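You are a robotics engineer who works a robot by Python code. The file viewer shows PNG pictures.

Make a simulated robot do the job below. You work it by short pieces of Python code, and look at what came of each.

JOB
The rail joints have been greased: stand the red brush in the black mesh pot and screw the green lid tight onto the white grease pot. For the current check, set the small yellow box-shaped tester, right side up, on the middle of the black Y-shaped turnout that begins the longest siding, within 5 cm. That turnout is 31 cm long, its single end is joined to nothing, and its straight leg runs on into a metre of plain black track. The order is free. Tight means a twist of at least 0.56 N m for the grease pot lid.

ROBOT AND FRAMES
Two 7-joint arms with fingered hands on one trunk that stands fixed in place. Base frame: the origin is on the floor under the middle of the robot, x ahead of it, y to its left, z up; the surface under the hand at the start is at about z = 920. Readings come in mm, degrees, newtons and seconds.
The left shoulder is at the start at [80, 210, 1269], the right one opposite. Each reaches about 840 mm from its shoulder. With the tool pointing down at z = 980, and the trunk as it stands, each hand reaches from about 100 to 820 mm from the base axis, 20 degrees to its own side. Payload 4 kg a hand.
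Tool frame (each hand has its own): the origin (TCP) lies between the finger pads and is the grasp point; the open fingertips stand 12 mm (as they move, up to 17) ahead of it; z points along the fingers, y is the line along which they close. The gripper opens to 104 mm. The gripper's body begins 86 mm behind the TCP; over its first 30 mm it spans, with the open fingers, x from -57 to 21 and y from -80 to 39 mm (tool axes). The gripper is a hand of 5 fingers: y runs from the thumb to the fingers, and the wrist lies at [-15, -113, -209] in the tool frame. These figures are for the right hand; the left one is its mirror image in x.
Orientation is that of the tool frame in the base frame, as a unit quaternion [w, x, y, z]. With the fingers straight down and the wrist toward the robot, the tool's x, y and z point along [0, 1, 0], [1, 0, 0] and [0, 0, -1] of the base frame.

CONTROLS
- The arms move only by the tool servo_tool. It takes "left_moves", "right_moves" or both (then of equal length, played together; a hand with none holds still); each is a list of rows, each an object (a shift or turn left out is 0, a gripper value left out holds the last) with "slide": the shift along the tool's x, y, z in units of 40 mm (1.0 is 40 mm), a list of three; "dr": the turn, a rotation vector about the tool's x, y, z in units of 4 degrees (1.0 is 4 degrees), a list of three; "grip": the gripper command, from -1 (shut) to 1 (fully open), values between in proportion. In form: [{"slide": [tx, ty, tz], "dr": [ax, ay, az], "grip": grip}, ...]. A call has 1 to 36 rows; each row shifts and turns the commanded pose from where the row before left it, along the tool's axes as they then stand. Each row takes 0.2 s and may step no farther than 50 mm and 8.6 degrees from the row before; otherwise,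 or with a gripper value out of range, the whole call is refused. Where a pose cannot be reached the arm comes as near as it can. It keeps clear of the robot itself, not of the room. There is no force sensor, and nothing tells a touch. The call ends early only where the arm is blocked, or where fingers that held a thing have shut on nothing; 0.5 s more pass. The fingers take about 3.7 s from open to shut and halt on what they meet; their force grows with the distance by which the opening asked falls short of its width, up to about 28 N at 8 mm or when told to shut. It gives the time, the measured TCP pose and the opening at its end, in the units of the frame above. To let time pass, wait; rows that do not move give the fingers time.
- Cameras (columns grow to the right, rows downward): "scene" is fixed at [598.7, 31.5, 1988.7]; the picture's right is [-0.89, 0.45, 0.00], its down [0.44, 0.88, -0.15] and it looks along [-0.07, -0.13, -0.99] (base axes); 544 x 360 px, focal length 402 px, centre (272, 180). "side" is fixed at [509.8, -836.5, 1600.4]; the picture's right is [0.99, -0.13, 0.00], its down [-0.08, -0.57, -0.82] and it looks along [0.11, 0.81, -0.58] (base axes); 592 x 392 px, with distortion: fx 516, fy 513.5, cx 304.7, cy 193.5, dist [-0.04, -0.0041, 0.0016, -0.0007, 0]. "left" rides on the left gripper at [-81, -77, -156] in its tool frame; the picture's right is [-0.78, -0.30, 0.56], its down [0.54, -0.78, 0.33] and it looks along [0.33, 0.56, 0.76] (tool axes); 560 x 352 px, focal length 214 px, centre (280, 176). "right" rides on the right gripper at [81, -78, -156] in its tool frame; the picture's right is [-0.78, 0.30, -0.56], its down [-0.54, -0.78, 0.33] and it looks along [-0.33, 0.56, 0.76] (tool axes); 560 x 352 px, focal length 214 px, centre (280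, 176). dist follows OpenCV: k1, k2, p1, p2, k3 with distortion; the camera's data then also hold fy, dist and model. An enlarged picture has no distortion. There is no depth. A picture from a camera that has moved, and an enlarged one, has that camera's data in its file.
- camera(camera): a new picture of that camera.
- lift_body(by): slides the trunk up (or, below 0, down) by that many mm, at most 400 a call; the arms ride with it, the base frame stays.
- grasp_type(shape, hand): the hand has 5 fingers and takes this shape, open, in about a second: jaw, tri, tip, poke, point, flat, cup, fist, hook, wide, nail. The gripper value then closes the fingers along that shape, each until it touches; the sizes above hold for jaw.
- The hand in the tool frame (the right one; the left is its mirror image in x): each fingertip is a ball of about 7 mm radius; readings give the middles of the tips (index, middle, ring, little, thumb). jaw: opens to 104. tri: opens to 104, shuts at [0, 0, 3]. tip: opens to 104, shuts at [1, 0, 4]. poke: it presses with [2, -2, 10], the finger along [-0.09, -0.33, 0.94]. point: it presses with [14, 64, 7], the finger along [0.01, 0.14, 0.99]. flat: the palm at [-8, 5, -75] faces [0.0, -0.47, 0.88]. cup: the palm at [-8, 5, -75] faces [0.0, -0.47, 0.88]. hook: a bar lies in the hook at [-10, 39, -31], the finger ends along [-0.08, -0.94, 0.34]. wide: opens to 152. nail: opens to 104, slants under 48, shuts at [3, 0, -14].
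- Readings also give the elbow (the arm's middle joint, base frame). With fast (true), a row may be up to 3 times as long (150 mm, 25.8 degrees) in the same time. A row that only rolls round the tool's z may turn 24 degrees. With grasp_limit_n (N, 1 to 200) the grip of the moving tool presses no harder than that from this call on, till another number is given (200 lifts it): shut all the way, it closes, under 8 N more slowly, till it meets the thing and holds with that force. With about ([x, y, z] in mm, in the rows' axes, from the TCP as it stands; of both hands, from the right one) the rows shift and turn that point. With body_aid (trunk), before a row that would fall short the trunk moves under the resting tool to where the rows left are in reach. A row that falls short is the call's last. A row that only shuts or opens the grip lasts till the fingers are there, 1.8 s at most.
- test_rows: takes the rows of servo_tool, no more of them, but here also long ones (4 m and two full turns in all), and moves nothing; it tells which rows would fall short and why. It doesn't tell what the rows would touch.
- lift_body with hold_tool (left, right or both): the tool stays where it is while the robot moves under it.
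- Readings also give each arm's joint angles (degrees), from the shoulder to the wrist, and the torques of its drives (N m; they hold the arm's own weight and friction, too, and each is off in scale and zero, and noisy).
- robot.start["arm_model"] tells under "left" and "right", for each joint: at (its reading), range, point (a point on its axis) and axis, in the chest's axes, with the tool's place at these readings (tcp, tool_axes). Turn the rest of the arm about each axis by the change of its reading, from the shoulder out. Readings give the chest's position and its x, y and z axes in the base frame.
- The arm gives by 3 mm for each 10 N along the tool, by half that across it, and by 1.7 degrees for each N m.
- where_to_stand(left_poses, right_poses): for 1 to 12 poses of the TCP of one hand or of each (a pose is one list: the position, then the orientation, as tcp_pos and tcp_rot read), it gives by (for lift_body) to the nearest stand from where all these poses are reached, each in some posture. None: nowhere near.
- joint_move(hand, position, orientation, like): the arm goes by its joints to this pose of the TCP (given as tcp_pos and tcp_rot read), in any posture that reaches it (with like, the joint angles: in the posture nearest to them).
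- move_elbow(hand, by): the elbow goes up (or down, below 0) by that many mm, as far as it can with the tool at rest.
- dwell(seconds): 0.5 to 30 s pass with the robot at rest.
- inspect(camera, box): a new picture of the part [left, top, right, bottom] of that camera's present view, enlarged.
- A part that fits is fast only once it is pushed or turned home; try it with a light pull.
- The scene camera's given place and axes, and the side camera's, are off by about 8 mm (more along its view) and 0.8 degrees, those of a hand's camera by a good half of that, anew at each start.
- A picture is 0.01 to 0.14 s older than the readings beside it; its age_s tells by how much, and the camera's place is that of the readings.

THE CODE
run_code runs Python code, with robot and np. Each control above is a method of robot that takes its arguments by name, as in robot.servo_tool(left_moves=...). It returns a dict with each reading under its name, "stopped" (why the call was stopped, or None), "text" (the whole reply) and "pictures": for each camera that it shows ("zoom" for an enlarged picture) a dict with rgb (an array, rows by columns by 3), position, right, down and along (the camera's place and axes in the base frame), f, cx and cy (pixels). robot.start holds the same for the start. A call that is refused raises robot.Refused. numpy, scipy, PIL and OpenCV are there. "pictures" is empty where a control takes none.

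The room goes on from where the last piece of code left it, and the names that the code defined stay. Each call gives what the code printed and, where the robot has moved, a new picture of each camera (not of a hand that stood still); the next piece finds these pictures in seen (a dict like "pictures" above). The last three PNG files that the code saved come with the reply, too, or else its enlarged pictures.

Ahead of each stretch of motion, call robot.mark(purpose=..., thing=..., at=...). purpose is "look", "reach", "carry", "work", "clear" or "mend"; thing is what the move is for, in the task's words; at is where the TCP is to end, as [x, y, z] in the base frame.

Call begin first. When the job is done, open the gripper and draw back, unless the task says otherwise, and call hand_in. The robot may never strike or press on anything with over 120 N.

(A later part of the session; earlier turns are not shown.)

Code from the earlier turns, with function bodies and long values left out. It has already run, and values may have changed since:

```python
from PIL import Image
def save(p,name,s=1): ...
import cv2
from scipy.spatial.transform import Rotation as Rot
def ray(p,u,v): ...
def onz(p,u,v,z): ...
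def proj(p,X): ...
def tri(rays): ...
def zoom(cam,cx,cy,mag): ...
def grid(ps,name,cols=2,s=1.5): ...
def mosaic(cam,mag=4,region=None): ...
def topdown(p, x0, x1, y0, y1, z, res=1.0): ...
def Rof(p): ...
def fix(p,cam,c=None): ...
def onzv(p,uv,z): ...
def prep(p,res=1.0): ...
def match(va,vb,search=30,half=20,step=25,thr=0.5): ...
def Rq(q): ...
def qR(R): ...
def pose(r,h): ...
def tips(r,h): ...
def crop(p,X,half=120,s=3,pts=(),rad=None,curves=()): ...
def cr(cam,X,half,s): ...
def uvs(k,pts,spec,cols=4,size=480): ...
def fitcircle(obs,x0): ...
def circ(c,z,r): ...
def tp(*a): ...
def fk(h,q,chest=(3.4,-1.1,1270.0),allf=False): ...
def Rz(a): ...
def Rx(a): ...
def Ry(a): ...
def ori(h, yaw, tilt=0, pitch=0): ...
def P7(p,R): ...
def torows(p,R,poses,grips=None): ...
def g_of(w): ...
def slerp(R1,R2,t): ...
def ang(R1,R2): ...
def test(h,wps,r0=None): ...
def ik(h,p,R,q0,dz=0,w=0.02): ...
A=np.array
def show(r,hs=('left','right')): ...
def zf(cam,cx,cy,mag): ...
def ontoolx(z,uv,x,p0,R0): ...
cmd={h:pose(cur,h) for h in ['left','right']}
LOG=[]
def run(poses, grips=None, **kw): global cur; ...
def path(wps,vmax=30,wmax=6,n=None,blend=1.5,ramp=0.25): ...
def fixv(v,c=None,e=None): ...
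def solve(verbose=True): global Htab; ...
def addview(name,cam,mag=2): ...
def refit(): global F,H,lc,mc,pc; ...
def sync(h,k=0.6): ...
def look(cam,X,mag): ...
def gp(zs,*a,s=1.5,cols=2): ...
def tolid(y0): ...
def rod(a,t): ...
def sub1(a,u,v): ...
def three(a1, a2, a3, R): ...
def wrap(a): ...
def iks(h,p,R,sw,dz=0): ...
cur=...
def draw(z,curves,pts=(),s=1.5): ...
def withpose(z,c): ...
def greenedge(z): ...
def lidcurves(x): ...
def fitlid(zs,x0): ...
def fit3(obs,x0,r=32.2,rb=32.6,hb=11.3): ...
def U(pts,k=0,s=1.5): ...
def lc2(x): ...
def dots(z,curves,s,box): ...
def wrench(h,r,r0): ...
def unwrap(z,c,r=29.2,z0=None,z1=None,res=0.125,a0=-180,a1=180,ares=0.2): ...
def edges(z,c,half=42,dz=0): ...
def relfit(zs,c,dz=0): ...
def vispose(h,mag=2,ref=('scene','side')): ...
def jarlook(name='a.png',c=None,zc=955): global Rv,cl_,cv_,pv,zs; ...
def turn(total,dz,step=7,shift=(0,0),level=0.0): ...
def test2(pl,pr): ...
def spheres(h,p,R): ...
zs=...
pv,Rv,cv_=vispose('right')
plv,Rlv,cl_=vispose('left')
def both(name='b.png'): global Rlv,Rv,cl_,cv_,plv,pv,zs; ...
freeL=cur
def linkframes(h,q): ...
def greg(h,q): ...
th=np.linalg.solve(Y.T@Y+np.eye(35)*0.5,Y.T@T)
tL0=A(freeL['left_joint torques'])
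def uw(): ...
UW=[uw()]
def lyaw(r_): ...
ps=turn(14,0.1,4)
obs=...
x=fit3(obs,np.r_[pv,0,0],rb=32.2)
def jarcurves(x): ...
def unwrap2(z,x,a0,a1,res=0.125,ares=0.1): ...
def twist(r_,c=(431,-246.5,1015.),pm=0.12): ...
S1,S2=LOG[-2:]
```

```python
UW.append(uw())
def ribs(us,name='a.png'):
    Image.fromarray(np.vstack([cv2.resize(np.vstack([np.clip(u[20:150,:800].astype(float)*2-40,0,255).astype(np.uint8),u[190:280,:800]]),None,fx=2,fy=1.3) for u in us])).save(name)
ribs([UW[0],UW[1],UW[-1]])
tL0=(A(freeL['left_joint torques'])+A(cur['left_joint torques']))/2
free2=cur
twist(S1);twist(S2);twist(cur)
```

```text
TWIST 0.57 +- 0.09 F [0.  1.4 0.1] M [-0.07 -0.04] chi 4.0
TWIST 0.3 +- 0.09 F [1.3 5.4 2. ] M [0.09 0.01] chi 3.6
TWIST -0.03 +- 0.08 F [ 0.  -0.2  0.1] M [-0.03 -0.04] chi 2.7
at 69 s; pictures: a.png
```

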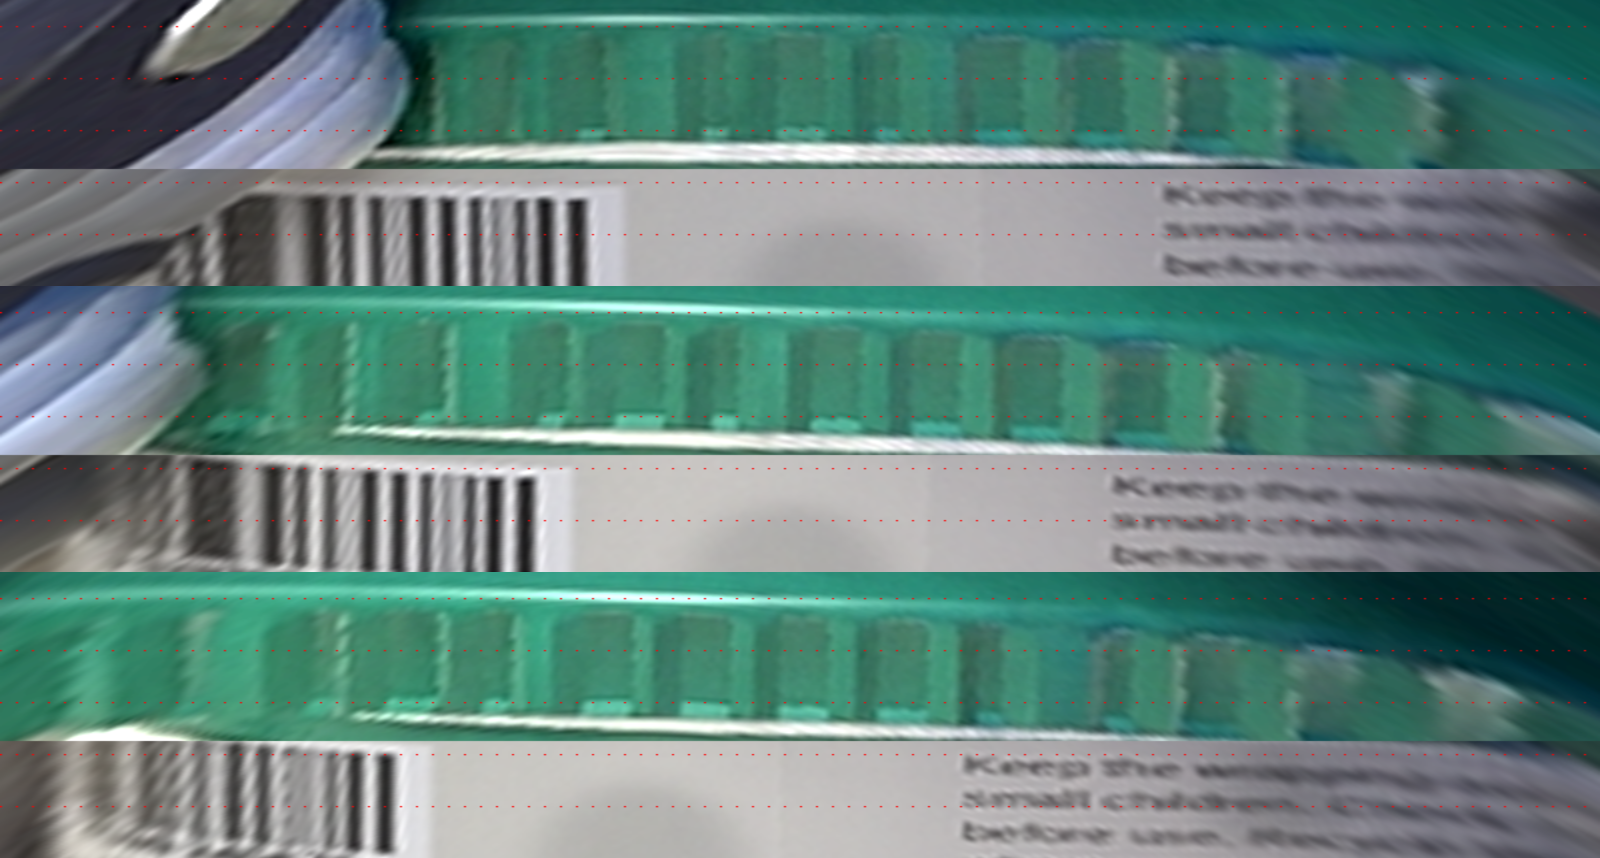

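```python
robot.mark(purpose='mend',thing='green lid',at=[432,-246,1028])
lid_t=A([1.5,-0.3,15.])
ps=turn(-88,0,7.5)
p,R=cmd['left']; psl=path([(p,R),(p+[-0.8,3.5,0],R)],n=len(ps))
tt=test2(psl,ps);print(tt)
if tt.startswith('every'):
    r=run({'right':ps,'left':psl}); twist(cur); both()
```

```text
every row is in reach
left fingertips at the last pose, as now bent (base frame): [[479.0, -241.0, 1006.0], [479.0, -242.0, 989.0], [479.0, -240.0, 972.0], [477.0, -227.0, 955.0], [380.0, -249.0, 1000.0]]
right fingertips at the last pose, as now bent (base frame): [[420.0, -213.0, 1025.0], [435.0, -210.0, 1025.0], [461.0, -247.0, 1094.0], [472.0, -247.0, 1098.0], [440.0, -280.0, 1025.0]]
right rows 13 t 72.4 stopped None at [ 432.7 -244.9 1029.1] err [0.4 0.7 1. ] [ 0.07  0.07 -0.02] w 48.4
   tips [[7.5, 36.1, 4.3], [-9.4, 35.5, 3.4], [-25.2, -3.8, -65.7], [-37.8, -5.7, -70.1], [0.0, -35.7, 3.0]] 
   q [63.4, 85.2, -91.5, 84.9, 122.9, -81.5, -80.7] tq [-0.34, 11.44, 6.32, 0.75, 1.05, 0.02, -0.01] elbow [194.3, -483.2, 1246.9] chest [2.9, -2.4, 1268.9]
left rows 13 t 72.4 stopped None at [ 429.6 -241.2  999.5] err [ 0.6  0.2 -0.2] [-0.16 -0.13  0.05] w 81.5
   tips [[-6.0, 48.8, 3.6], [11.1, 48.4, 4.5], [27.4, 48.7, -0.4], [42.2, 48.4, -13.9], [-0.5, -49.4, 3.2]] 
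   q [-4.9, 16.0, -58.3, 75.2, 65.1, 16.4, 41.7] tq [0.9, 9.75, 0.92, 6.77, -0.41, 0.86, -0.02] elbow [152.3, 219.6, 977.6] chest [2.9, -2.4, 1268.9]
TWIST -0.08 +- 0.06 F [ 0.  -0.1 -0.4] M [-0.1  -0.06] chi 3.4
vis right 565 [ 433.1 -245.3 1028.1] diff [ 0.4 -0.4 -1. ] [-0.06  0.05  0.03]
vis left 166 [ 431.6 -241.1  999.6] diff [2.  0.1 0.1] [-0.06 -0.09  0.15]
at 72 s; pictures: scene, right, left, side, b.png
```

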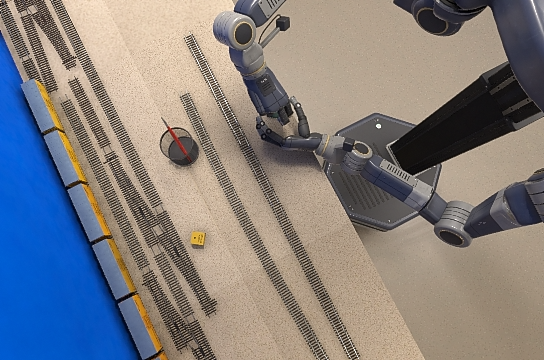

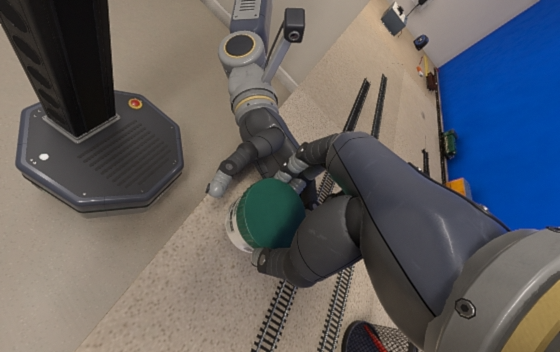

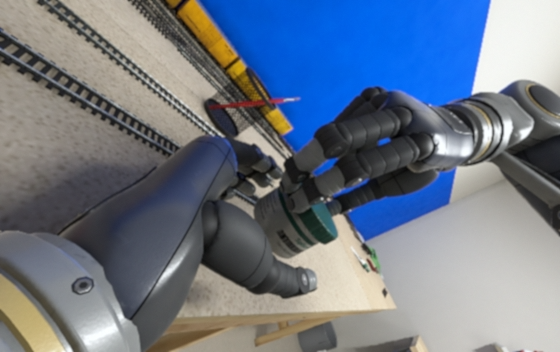

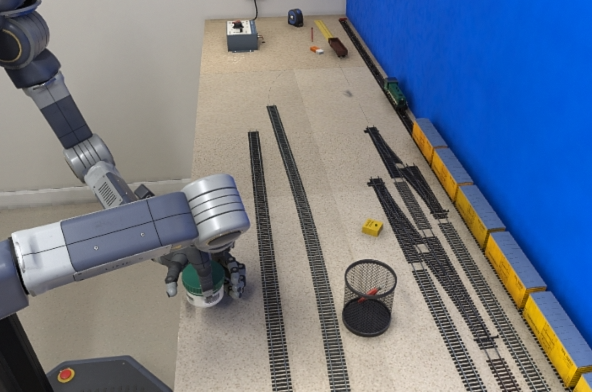

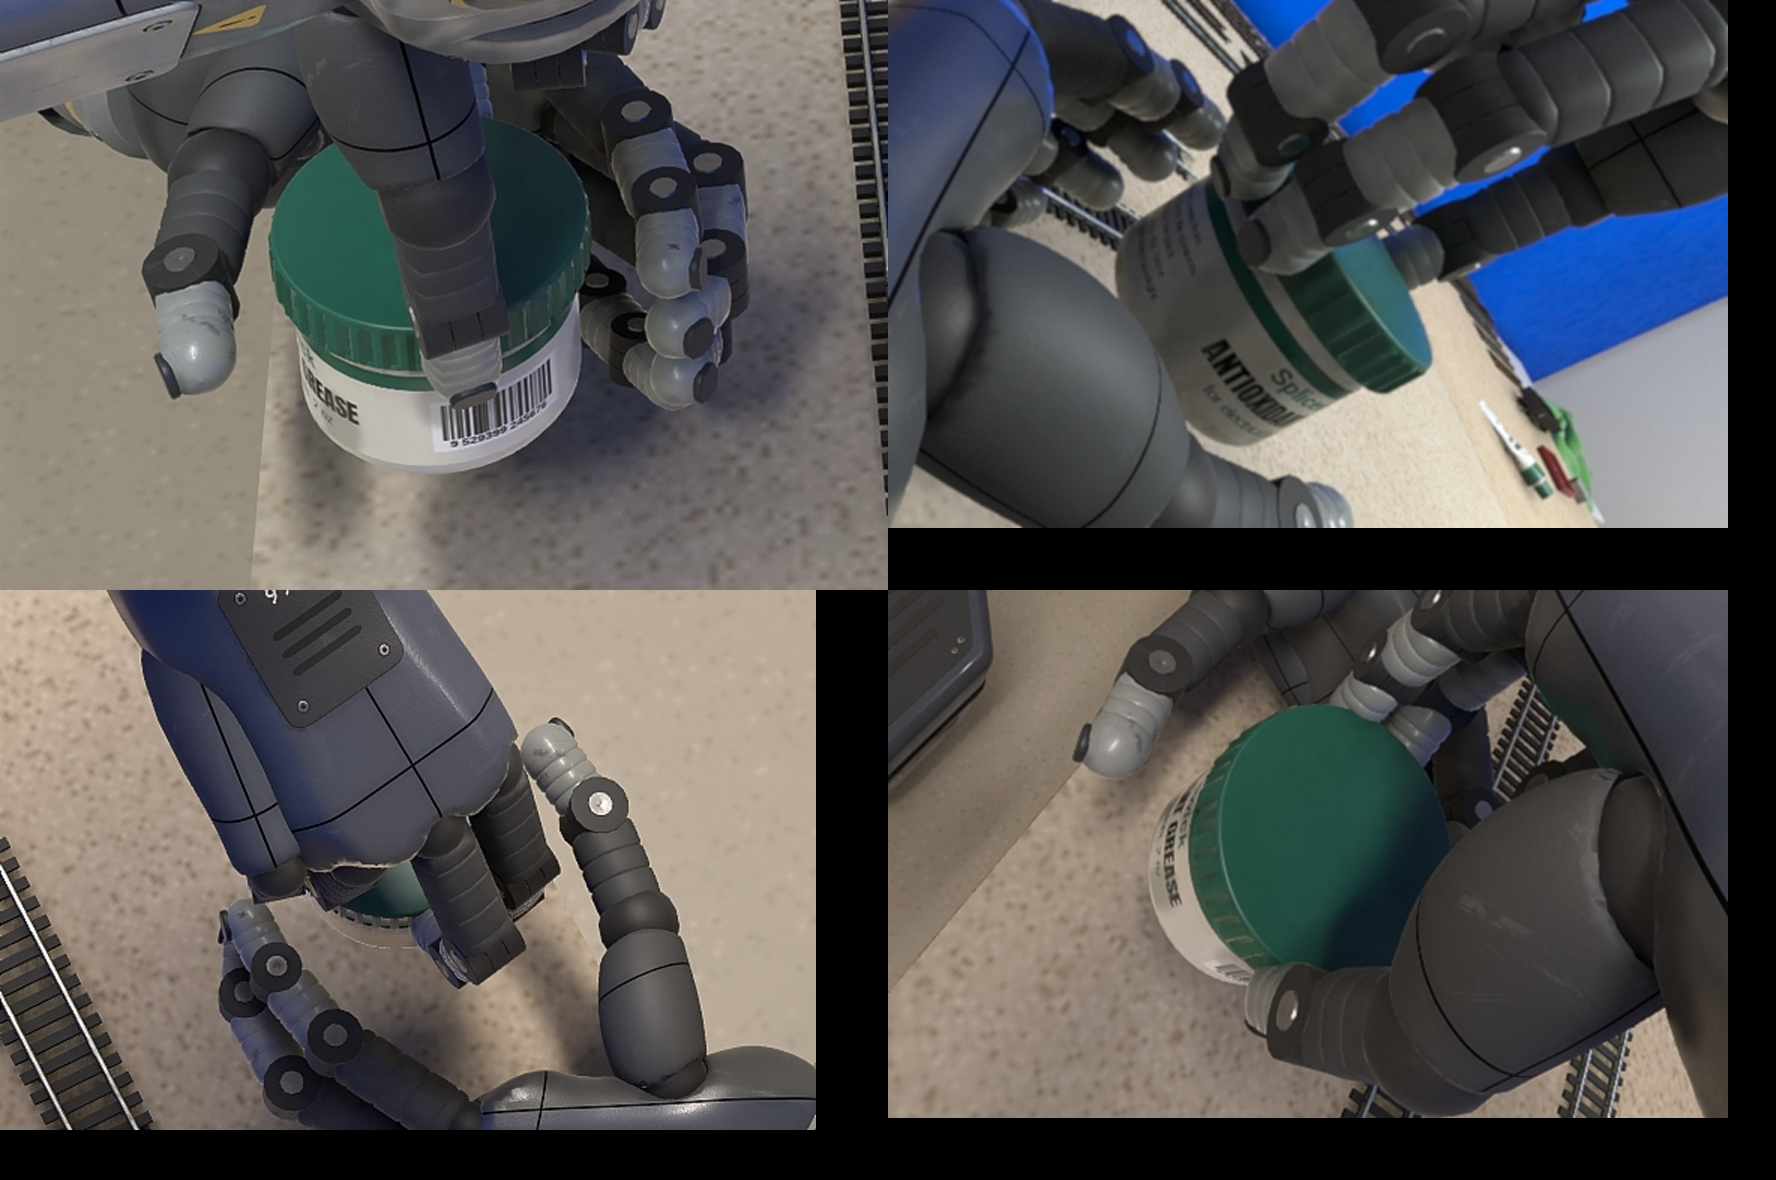

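```python
robot.mark(purpose='work',thing='green lid',at=[432,-246,1028])
free3=cur; freeL=cur
tL0=(tL0+A(cur['left_joint torques']))/2
r=run({'left':[cmd['left']]},{'left':-1}); twist(cur); lyaw(cur); both('c.png'); UW.append(uw()); C3=cur
lid_t=A([1.5,-0.3,3.])
if cur['stopped'] is None and 40<cur['left_width']<56:
    r=run({'right':turn(21,0.05,4)}); show(cur,('left',)); twist(cur); lyaw(cur); both(); UW.append(uw()); ribs(UW[-2:])
```

```text
left rows 1 t 74.5 stopped None at [ 429.1 -241.   999.7] err [0.1 0.4 0. ] [-0.16 -0.13  0.05] w 44.8
   tips [[-4.1, 34.0, 3.4], [10.9, 31.7, 3.8], [26.9, 26.2, 0.1], [42.6, 28.4, -12.6], [0.0, -31.1, 3.1]] 
   q [-4.8, 16.0, -58.4, 75.3, 65.0, 16.4, 41.8] tq [1.3, 9.43, 0.6, 6.46, -0.42, 0.91, 0.06] elbow [152.3, 219.6, 977.6] chest [2.7, -2.4, 1268.9]
TWIST -0.04 +- 0.06 F [ 0.8 -0.6 -0.6] M [-0.12 -0.03] chi 2.4
left turned [0. 0. 0.]
vis right 576 [ 433.3 -245.5 1027.7] diff [ 0.2 -0.6 -1.3] [-0.    0.03  0.13]
vis left 185 [ 430.9 -241.   999.8] diff [ 1.8 -0.   0.1] [-0.07 -0.08  0.17]
right rows 7 t 76.4 stopped None at [ 432.5 -244.6 1029.6] err [0.1 1.6 1.5] [-0.25 -0.3   0.55] w 48.3
   tips [[9.8, 34.3, 4.3], [-8.5, 34.6, 2.2], [-25.2, -3.8, -65.7], [-37.8, -5.7, -70.1], [-4.3, -35.6, 3.2]] 
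   q [71.1, 86.8, -93.3, 94.5, 120.0, -67.4, -62.6] tq [1.33, 10.98, 6.15, -0.59, 0.43, 0.68, 0.46] elbow [160.4, -500.9, 1250.5] chest [1.7, -1.3, 1267.7]
t 76.4 stopped None chest [1.7, -1.3, 1267.7]
  left tcp_pos [428.6, -242.7, 999.7]
  left tcp_rot [0.539, 0.462, 0.493, -0.503]
  left width 45.1
  left fingertips [[-6.3, 34.7, 4.5], [11.3, 33.8, 5.1], [26.9, 26.2, 0.1], [42.6, 28.4, -12.6], [0.1, -29.1, 3.3]]
  left joint angles [-3.9, 16.6, -59.2, 75.7, 64.3, 15.0, 43.0]
  left joint torques [3.29, 8.55, 1.41, 6.58, -0.36, 1.48, 0.0]
  left elbow [155.9, 224.1, 978.2]
TWIST 0.58 +- 0.07 F [-0.5  2.5 -0.8] M [-0.09 -0.04] chi 3.8
left turned [ 0.18  0.01 -1.21]
vis right 807 [ 433.3 -245.7 1028.6] diff [ 0.8 -1.1 -1. ] [-0.1   0.07 -0.03]
vis left 178 [ 430.5 -242.4  999.9] diff [1.9 0.3 0.2] [-0.03 -0.06  0.2 ]
at 76 s; pictures: scene, right, left, side, c.png, b.png, a.png
```

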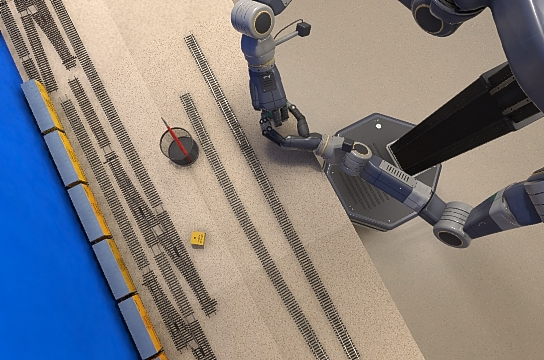

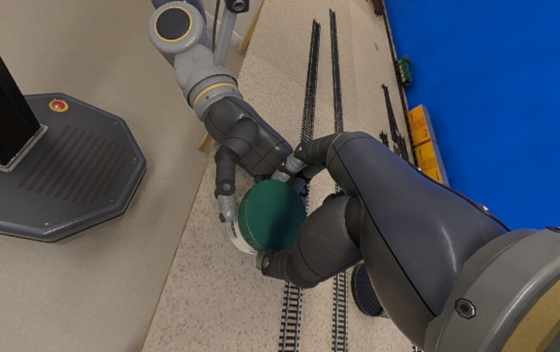

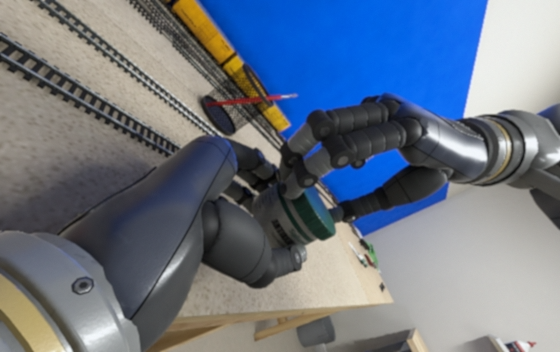

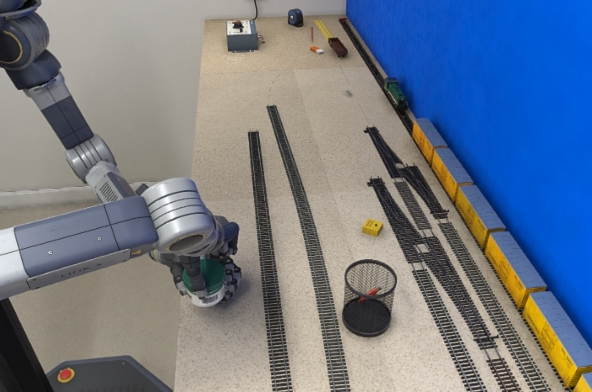

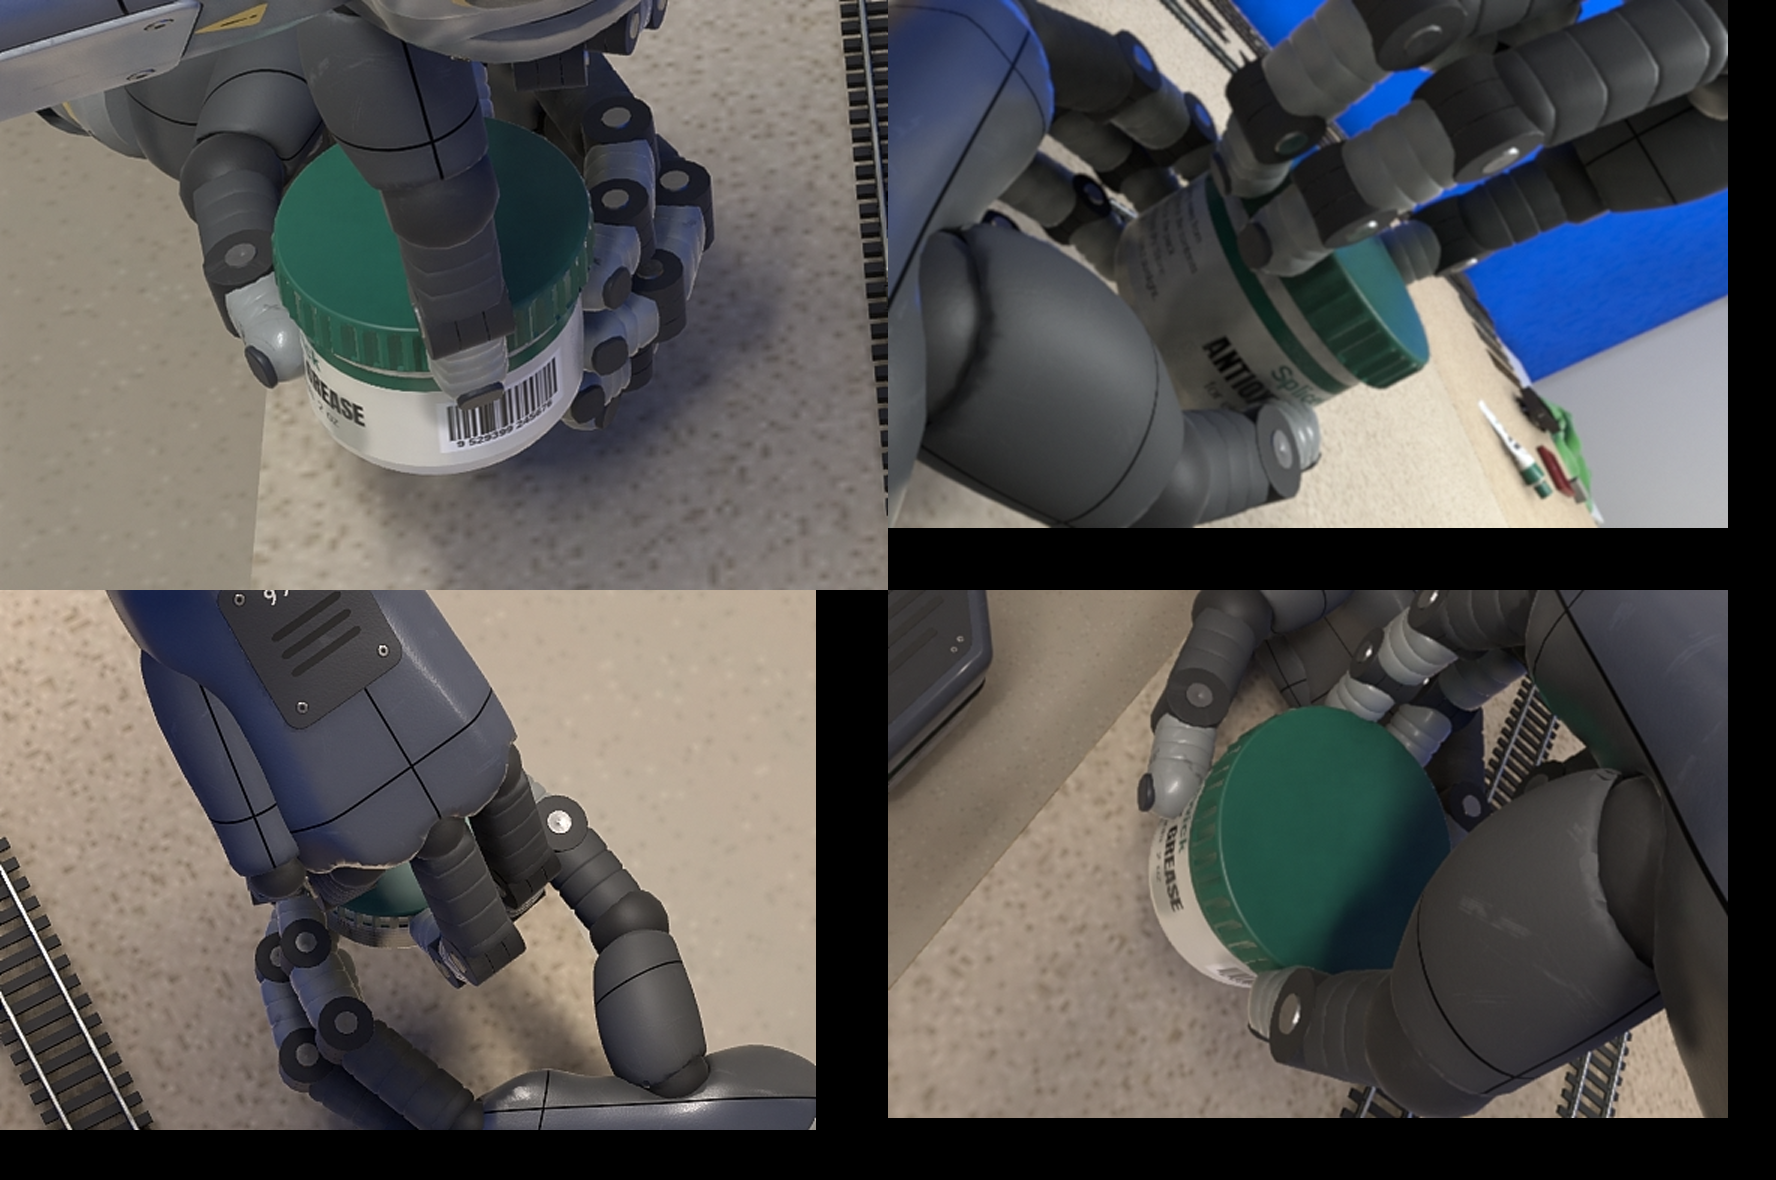

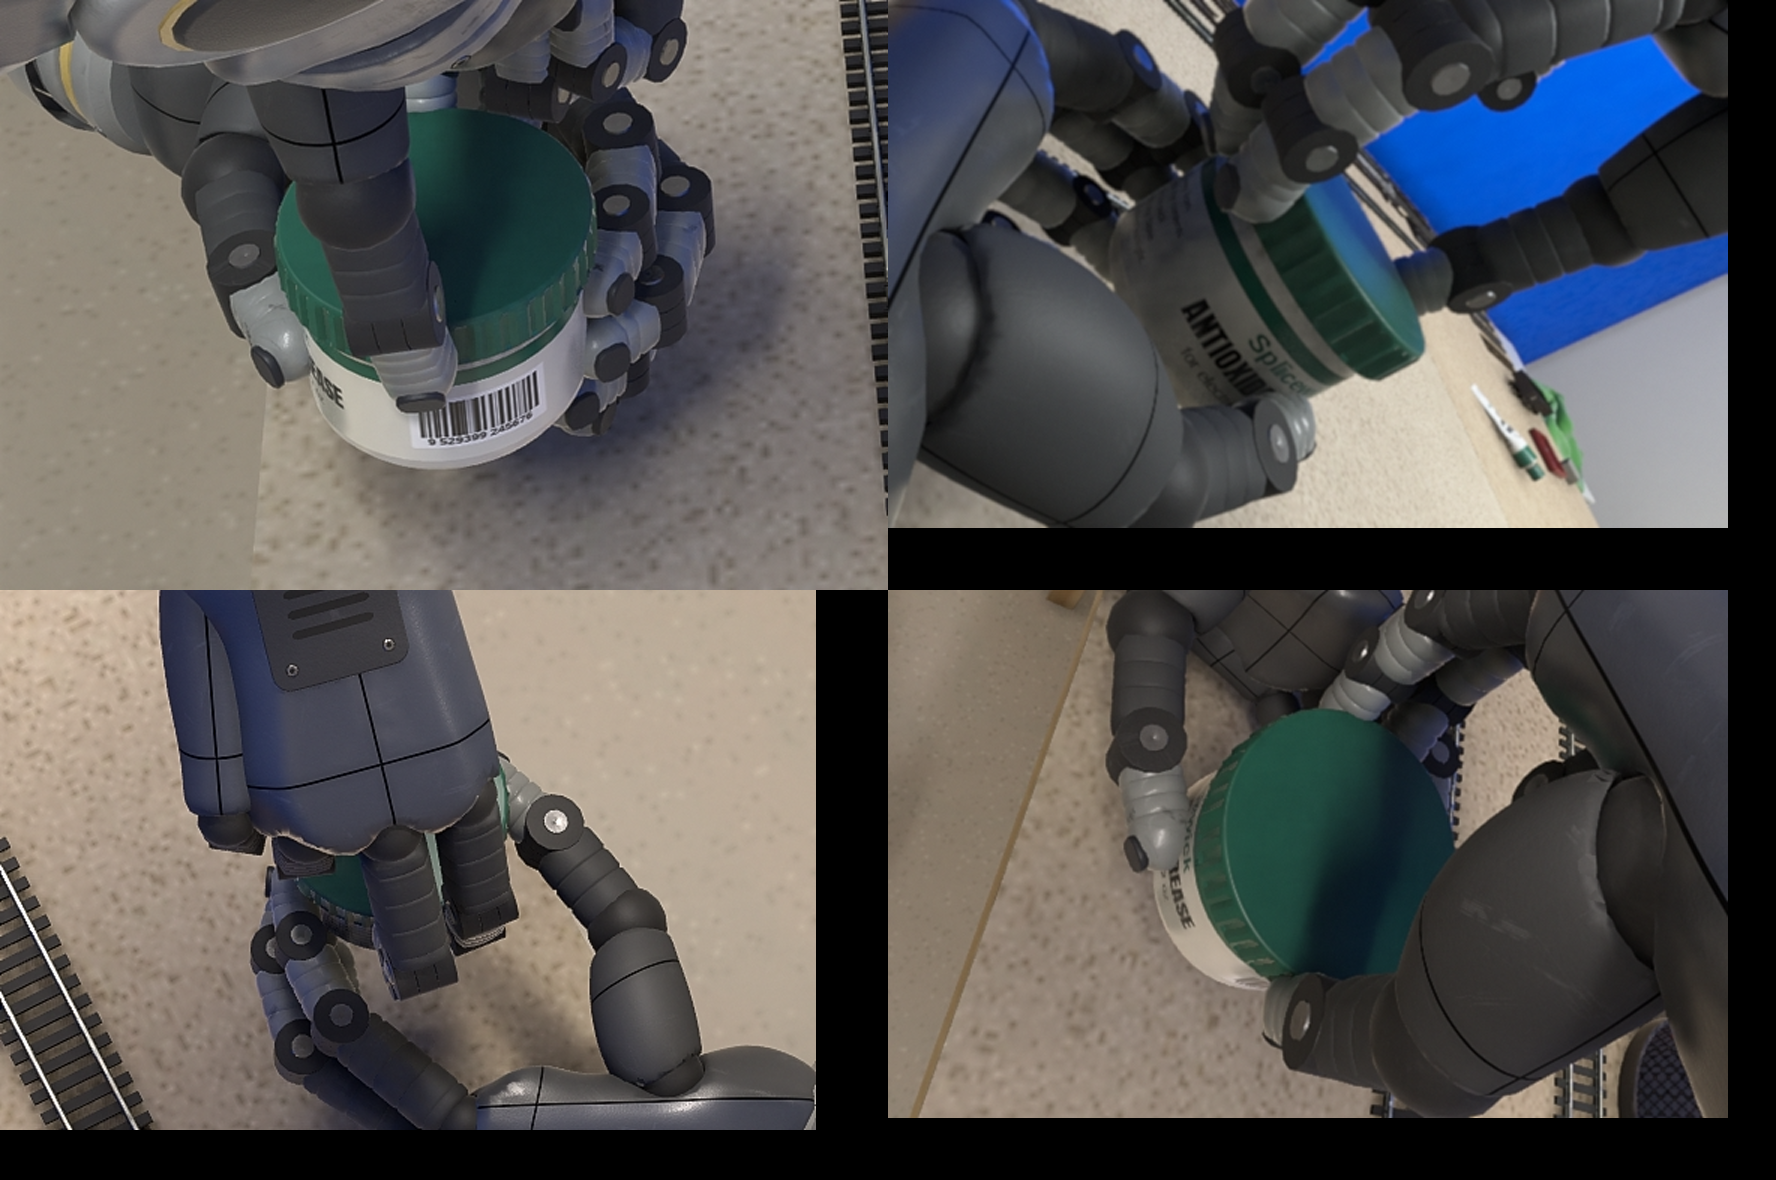

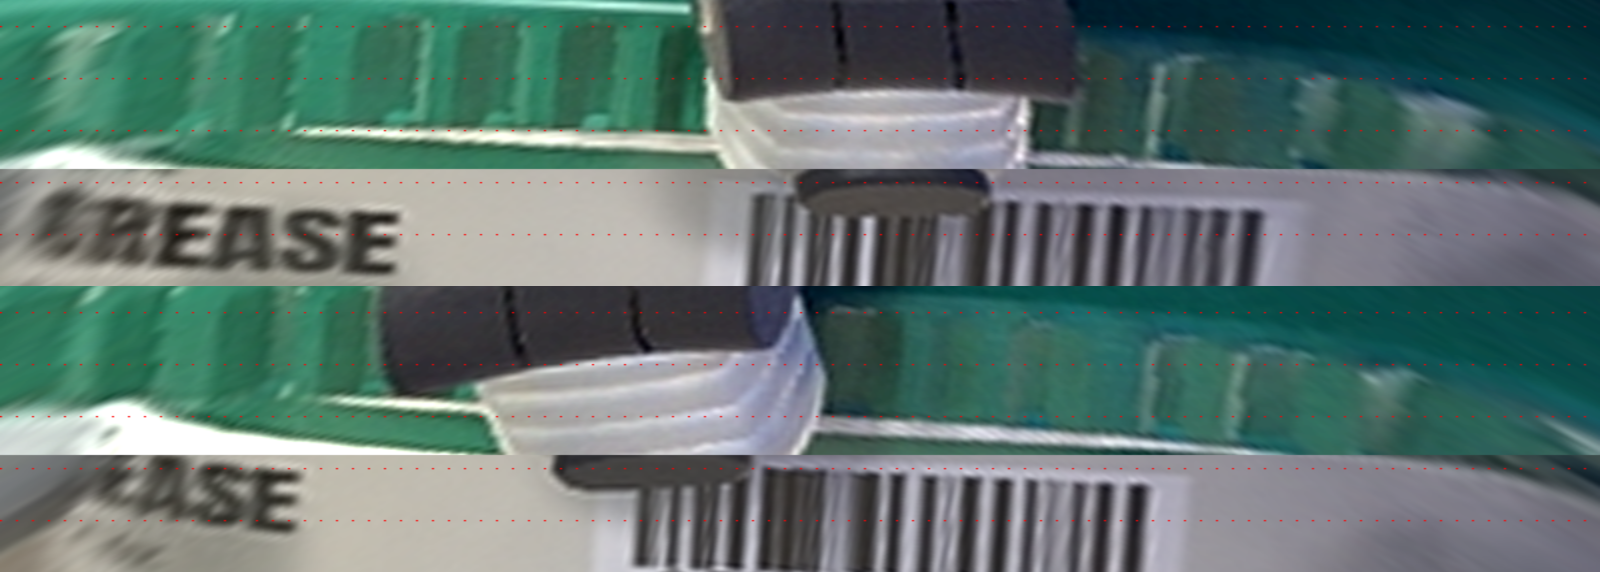

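```python
ZS={'s3':zs}; S3=cur
r=run({'right':turn(9,0.03,3)}); show(cur,('left',)); twist(cur); lyaw(cur); both(); UW.append(uw()); ZS['s4']=zs; S4=cur
def ribs2(us,name='a.png'):
    Image.fromarray(np.vstack([cv2.resize(np.vstack([np.clip(u[20:150,:800].astype(float)*2-40,0,255).astype(np.uint8),u[190:250,:800]]),None,fx=2,fy=1) for u in us]+[cv2.resize(np.clip(u[30:300,800:].astype(float)*2.5-30,0,255).astype(np.uint8),None,fx=2,fy=1) for u in us])).save(name)
ribs2(UW[-3:])
```

```text
right rows 4 t 77.8 stopped None at [ 436.3 -251.5 1029.2] err [ 3.9 -5.1  1.2] [-0.65  0.02 -0.64] w 49.0
   tips [[6.6, 34.2, 4.1], [-10.6, 30.5, 3.0], [-25.2, -3.8, -65.7], [-37.8, -5.7, -70.1], [6.3, -37.4, 2.6]] 
   q [74.4, 88.4, -94.7, 98.4, 117.2, -60.7, -53.0] tq [-1.94, 8.51, 5.33, 2.89, 2.01, 0.68, 0.26] elbow [139.1, -505.4, 1262.3] chest [2.0, -1.8, 1270.0]
t 77.8 stopped None chest [2.0, -1.8, 1270.0]
  left tcp_pos [430.3, -237.9, 998.6]
  left tcp_rot [0.544, 0.456, 0.497, -0.499]
  left width 41.1
  left fingertips [[-5.4, 29.9, 3.8], [10.8, 30.3, 3.9], [26.9, 26.2, 0.1], [42.6, 28.4, -12.6], [2.7, -27.9, 2.3]]
  left joint angles [-3.7, 15.7, -58.8, 75.8, 64.3, 15.8, 42.3]
  left joint torques [-2.17, 10.78, -0.06, 7.78, -0.4, 0.72, 0.04]
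  left elbow [150.5, 223.7, 979.7]
TWIST 0.07 +- 0.07 F [ 0.8 -6.8  2.3] M [-0.13  0.06] chi 4.8
left turned [-0.    0.11 -0.12]
vis right 850 [ 434.6 -251.7 1029.3] diff [-1.7 -0.2  0.1] [-0.14  0.06  0.12]
vis left 199 [ 432.  -237.9  998.7] diff [ 1.7 -0.   0.1] [ 0.09 -0.07  0.2 ]
at 78 s; pictures: scene, right, left, side, b.png, a.png
```

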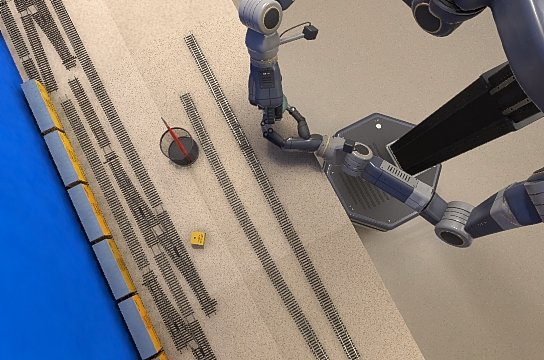

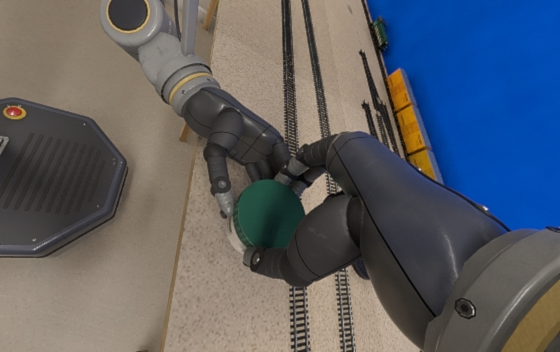

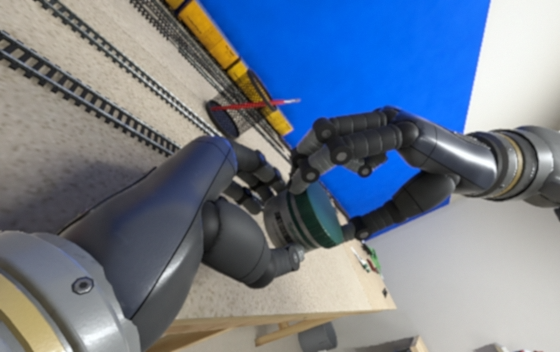

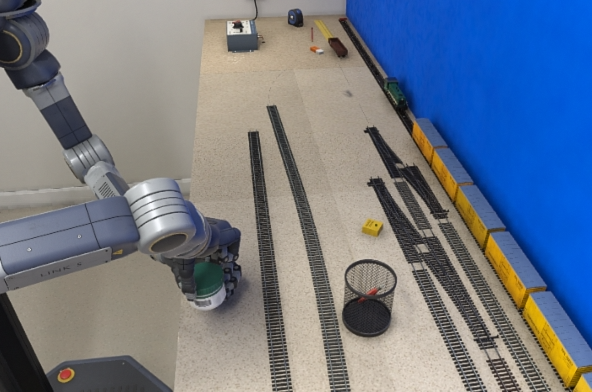

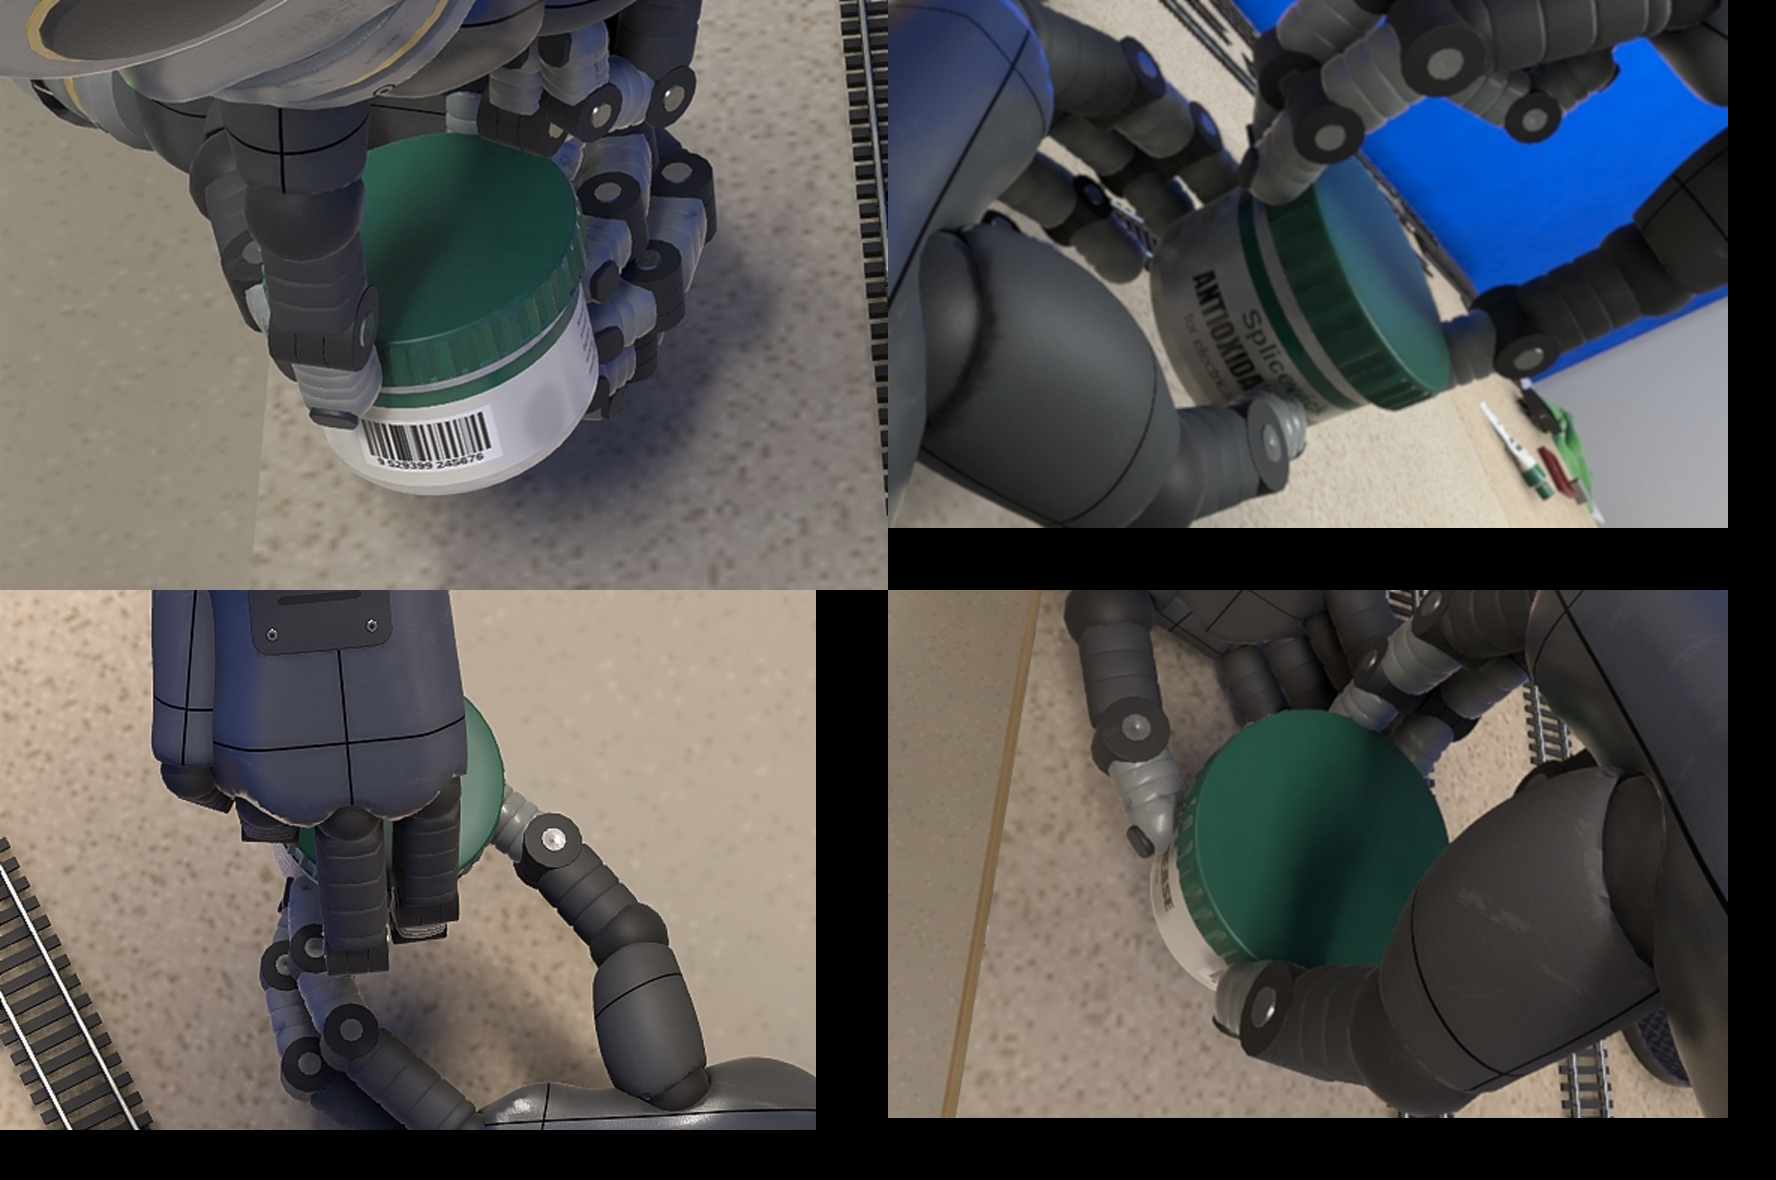

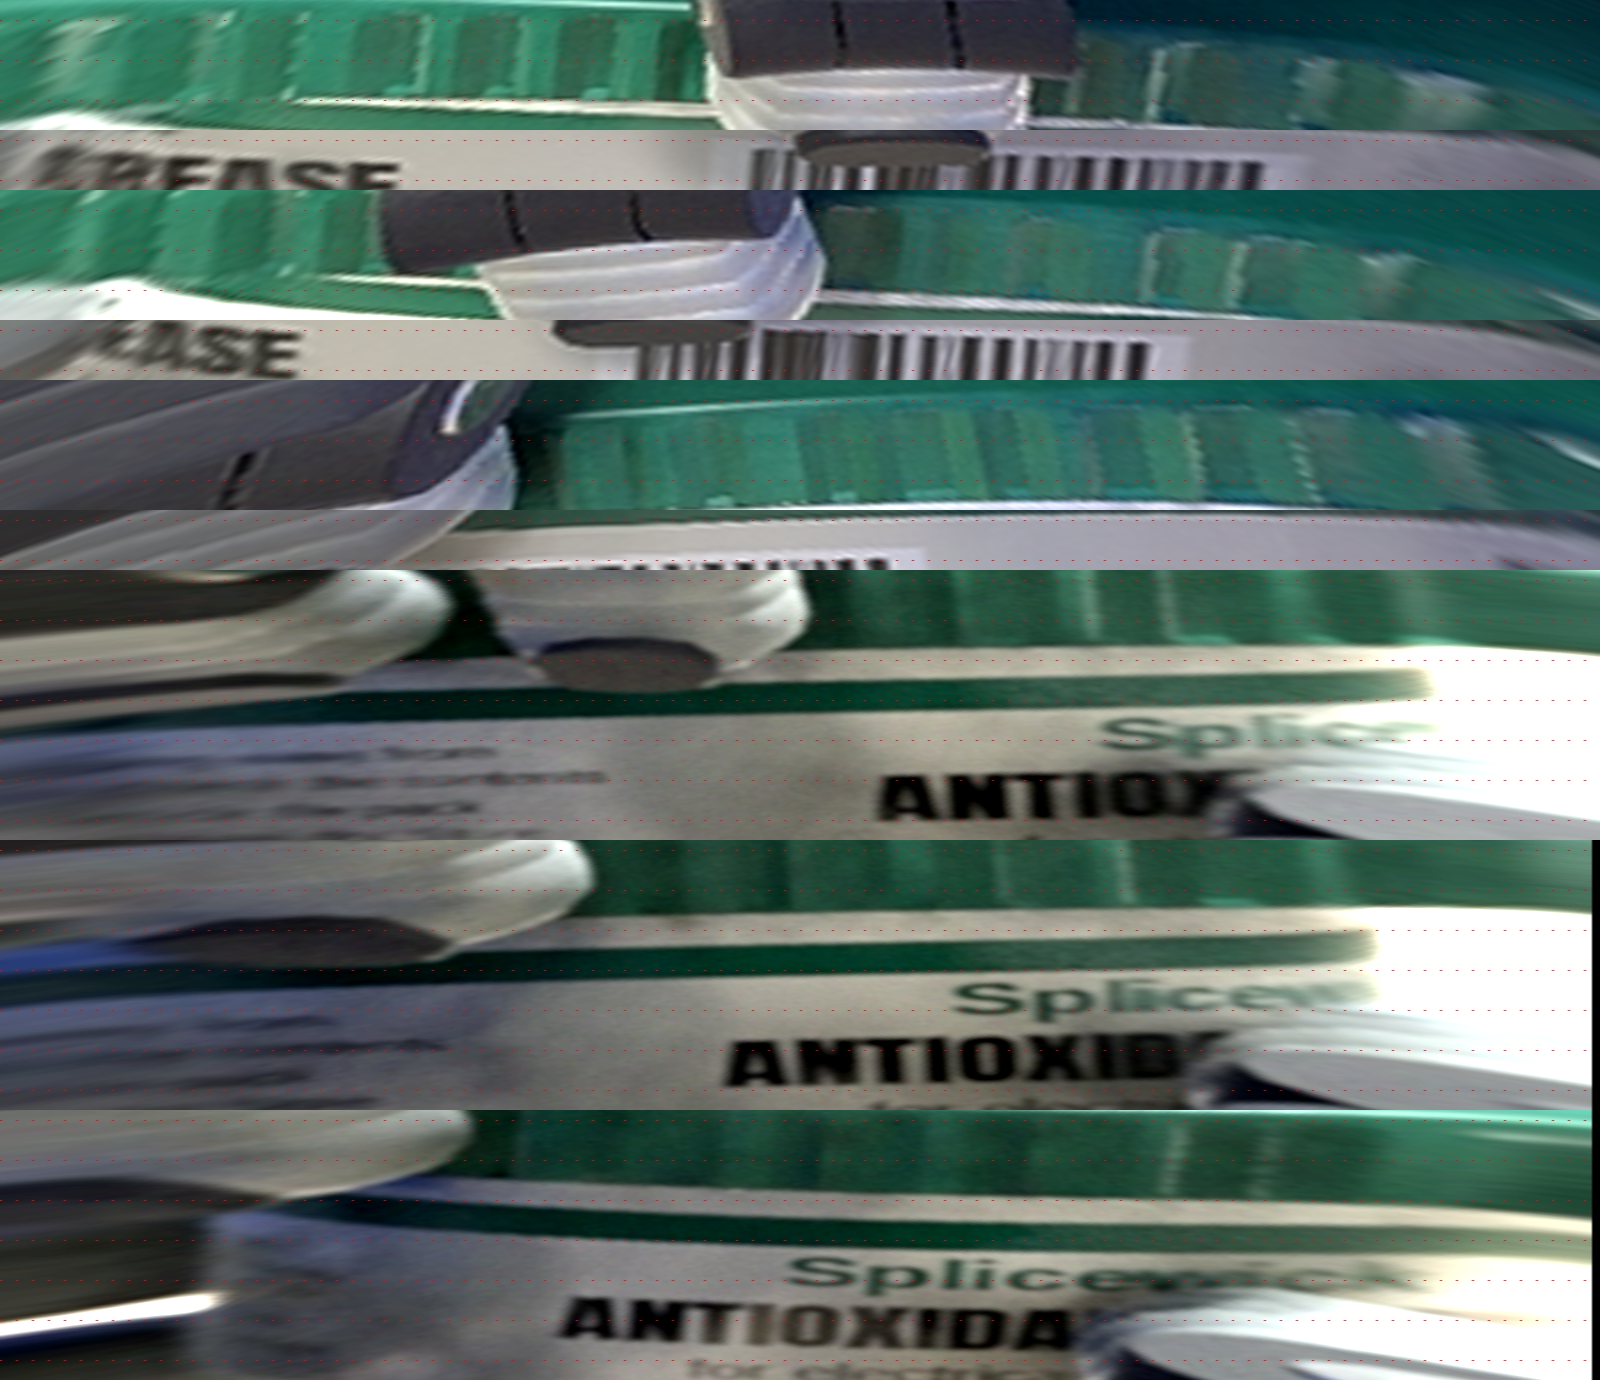

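```python
robot.mark(purpose='clear',thing='white grease pot',at=[430,-241,1000])
r=run({'left':[cmd['left']]},{'left':g_of(84)})
show(cur,('right',)); twist(cur); lyaw(cur); both(); UW.append(uw()); ribs([UW[0],UW[3],UW[-1]])
```

```text
left rows 1 t 79.1 stopped None at [ 430.2 -241.6  999.3] err [ 1.2 -0.2 -0.4] [-0.16 -0.02 -0.07] w 83.4
   tips [[-5.9, 50.1, 3.3], [10.7, 48.8, 4.5], [26.9, 50.2, 0.5], [41.9, 49.5, -14.9], [-0.4, -50.7, 3.1]] 
   q [-4.9, 15.9, -57.9, 75.6, 65.4, 16.0, 41.2] tq [1.25, 9.38, 0.61, 6.68, -0.43, 0.8, -0.01] elbow [155.3, 222.7, 974.6] chest [2.0, -1.7, 1269.9]
t 79.1 stopped None chest [2.0, -1.7, 1269.9]
  right tcp_pos [433.8, -246.1, 1028.7]
  right tcp_rot [-0.008, 0.182, 0.983, 0.009]
  right width 48.4
  right fingertips [[7.7, 34.1, 3.3], [-10.3, 32.8, 3.1], [-25.2, -3.8, -65.7], [-37.8, -5.7, -70.1], [1.2, -37.0, 3.0]]
  right joint angles [74.2, 88.0, -94.8, 98.5, 117.6, -60.7, -53.3]
  right joint torques [-0.24, 10.24, 6.35, 0.66, 0.68, 0.39, 0.03]
  right elbow [144.2, -502.3, 1260.9]
TWIST -0.08 +- 0.07 F [-0.   0.3 -0.6] M [-0.06 -0.05] chi 2.3
left turned [-0.    0.11 -0.12]
vis right 858 [ 433.5 -247.5 1028.3] diff [-0.3 -1.4 -0.4] [-0.06 -0.01  0.04]
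vis left 167 [ 431.1 -240.7  999.4] diff [0.9 0.9 0.1] [ 0.   -0.2   0.14]
at 79 s; pictures: scene, right, left, side, b.png, a.png
```

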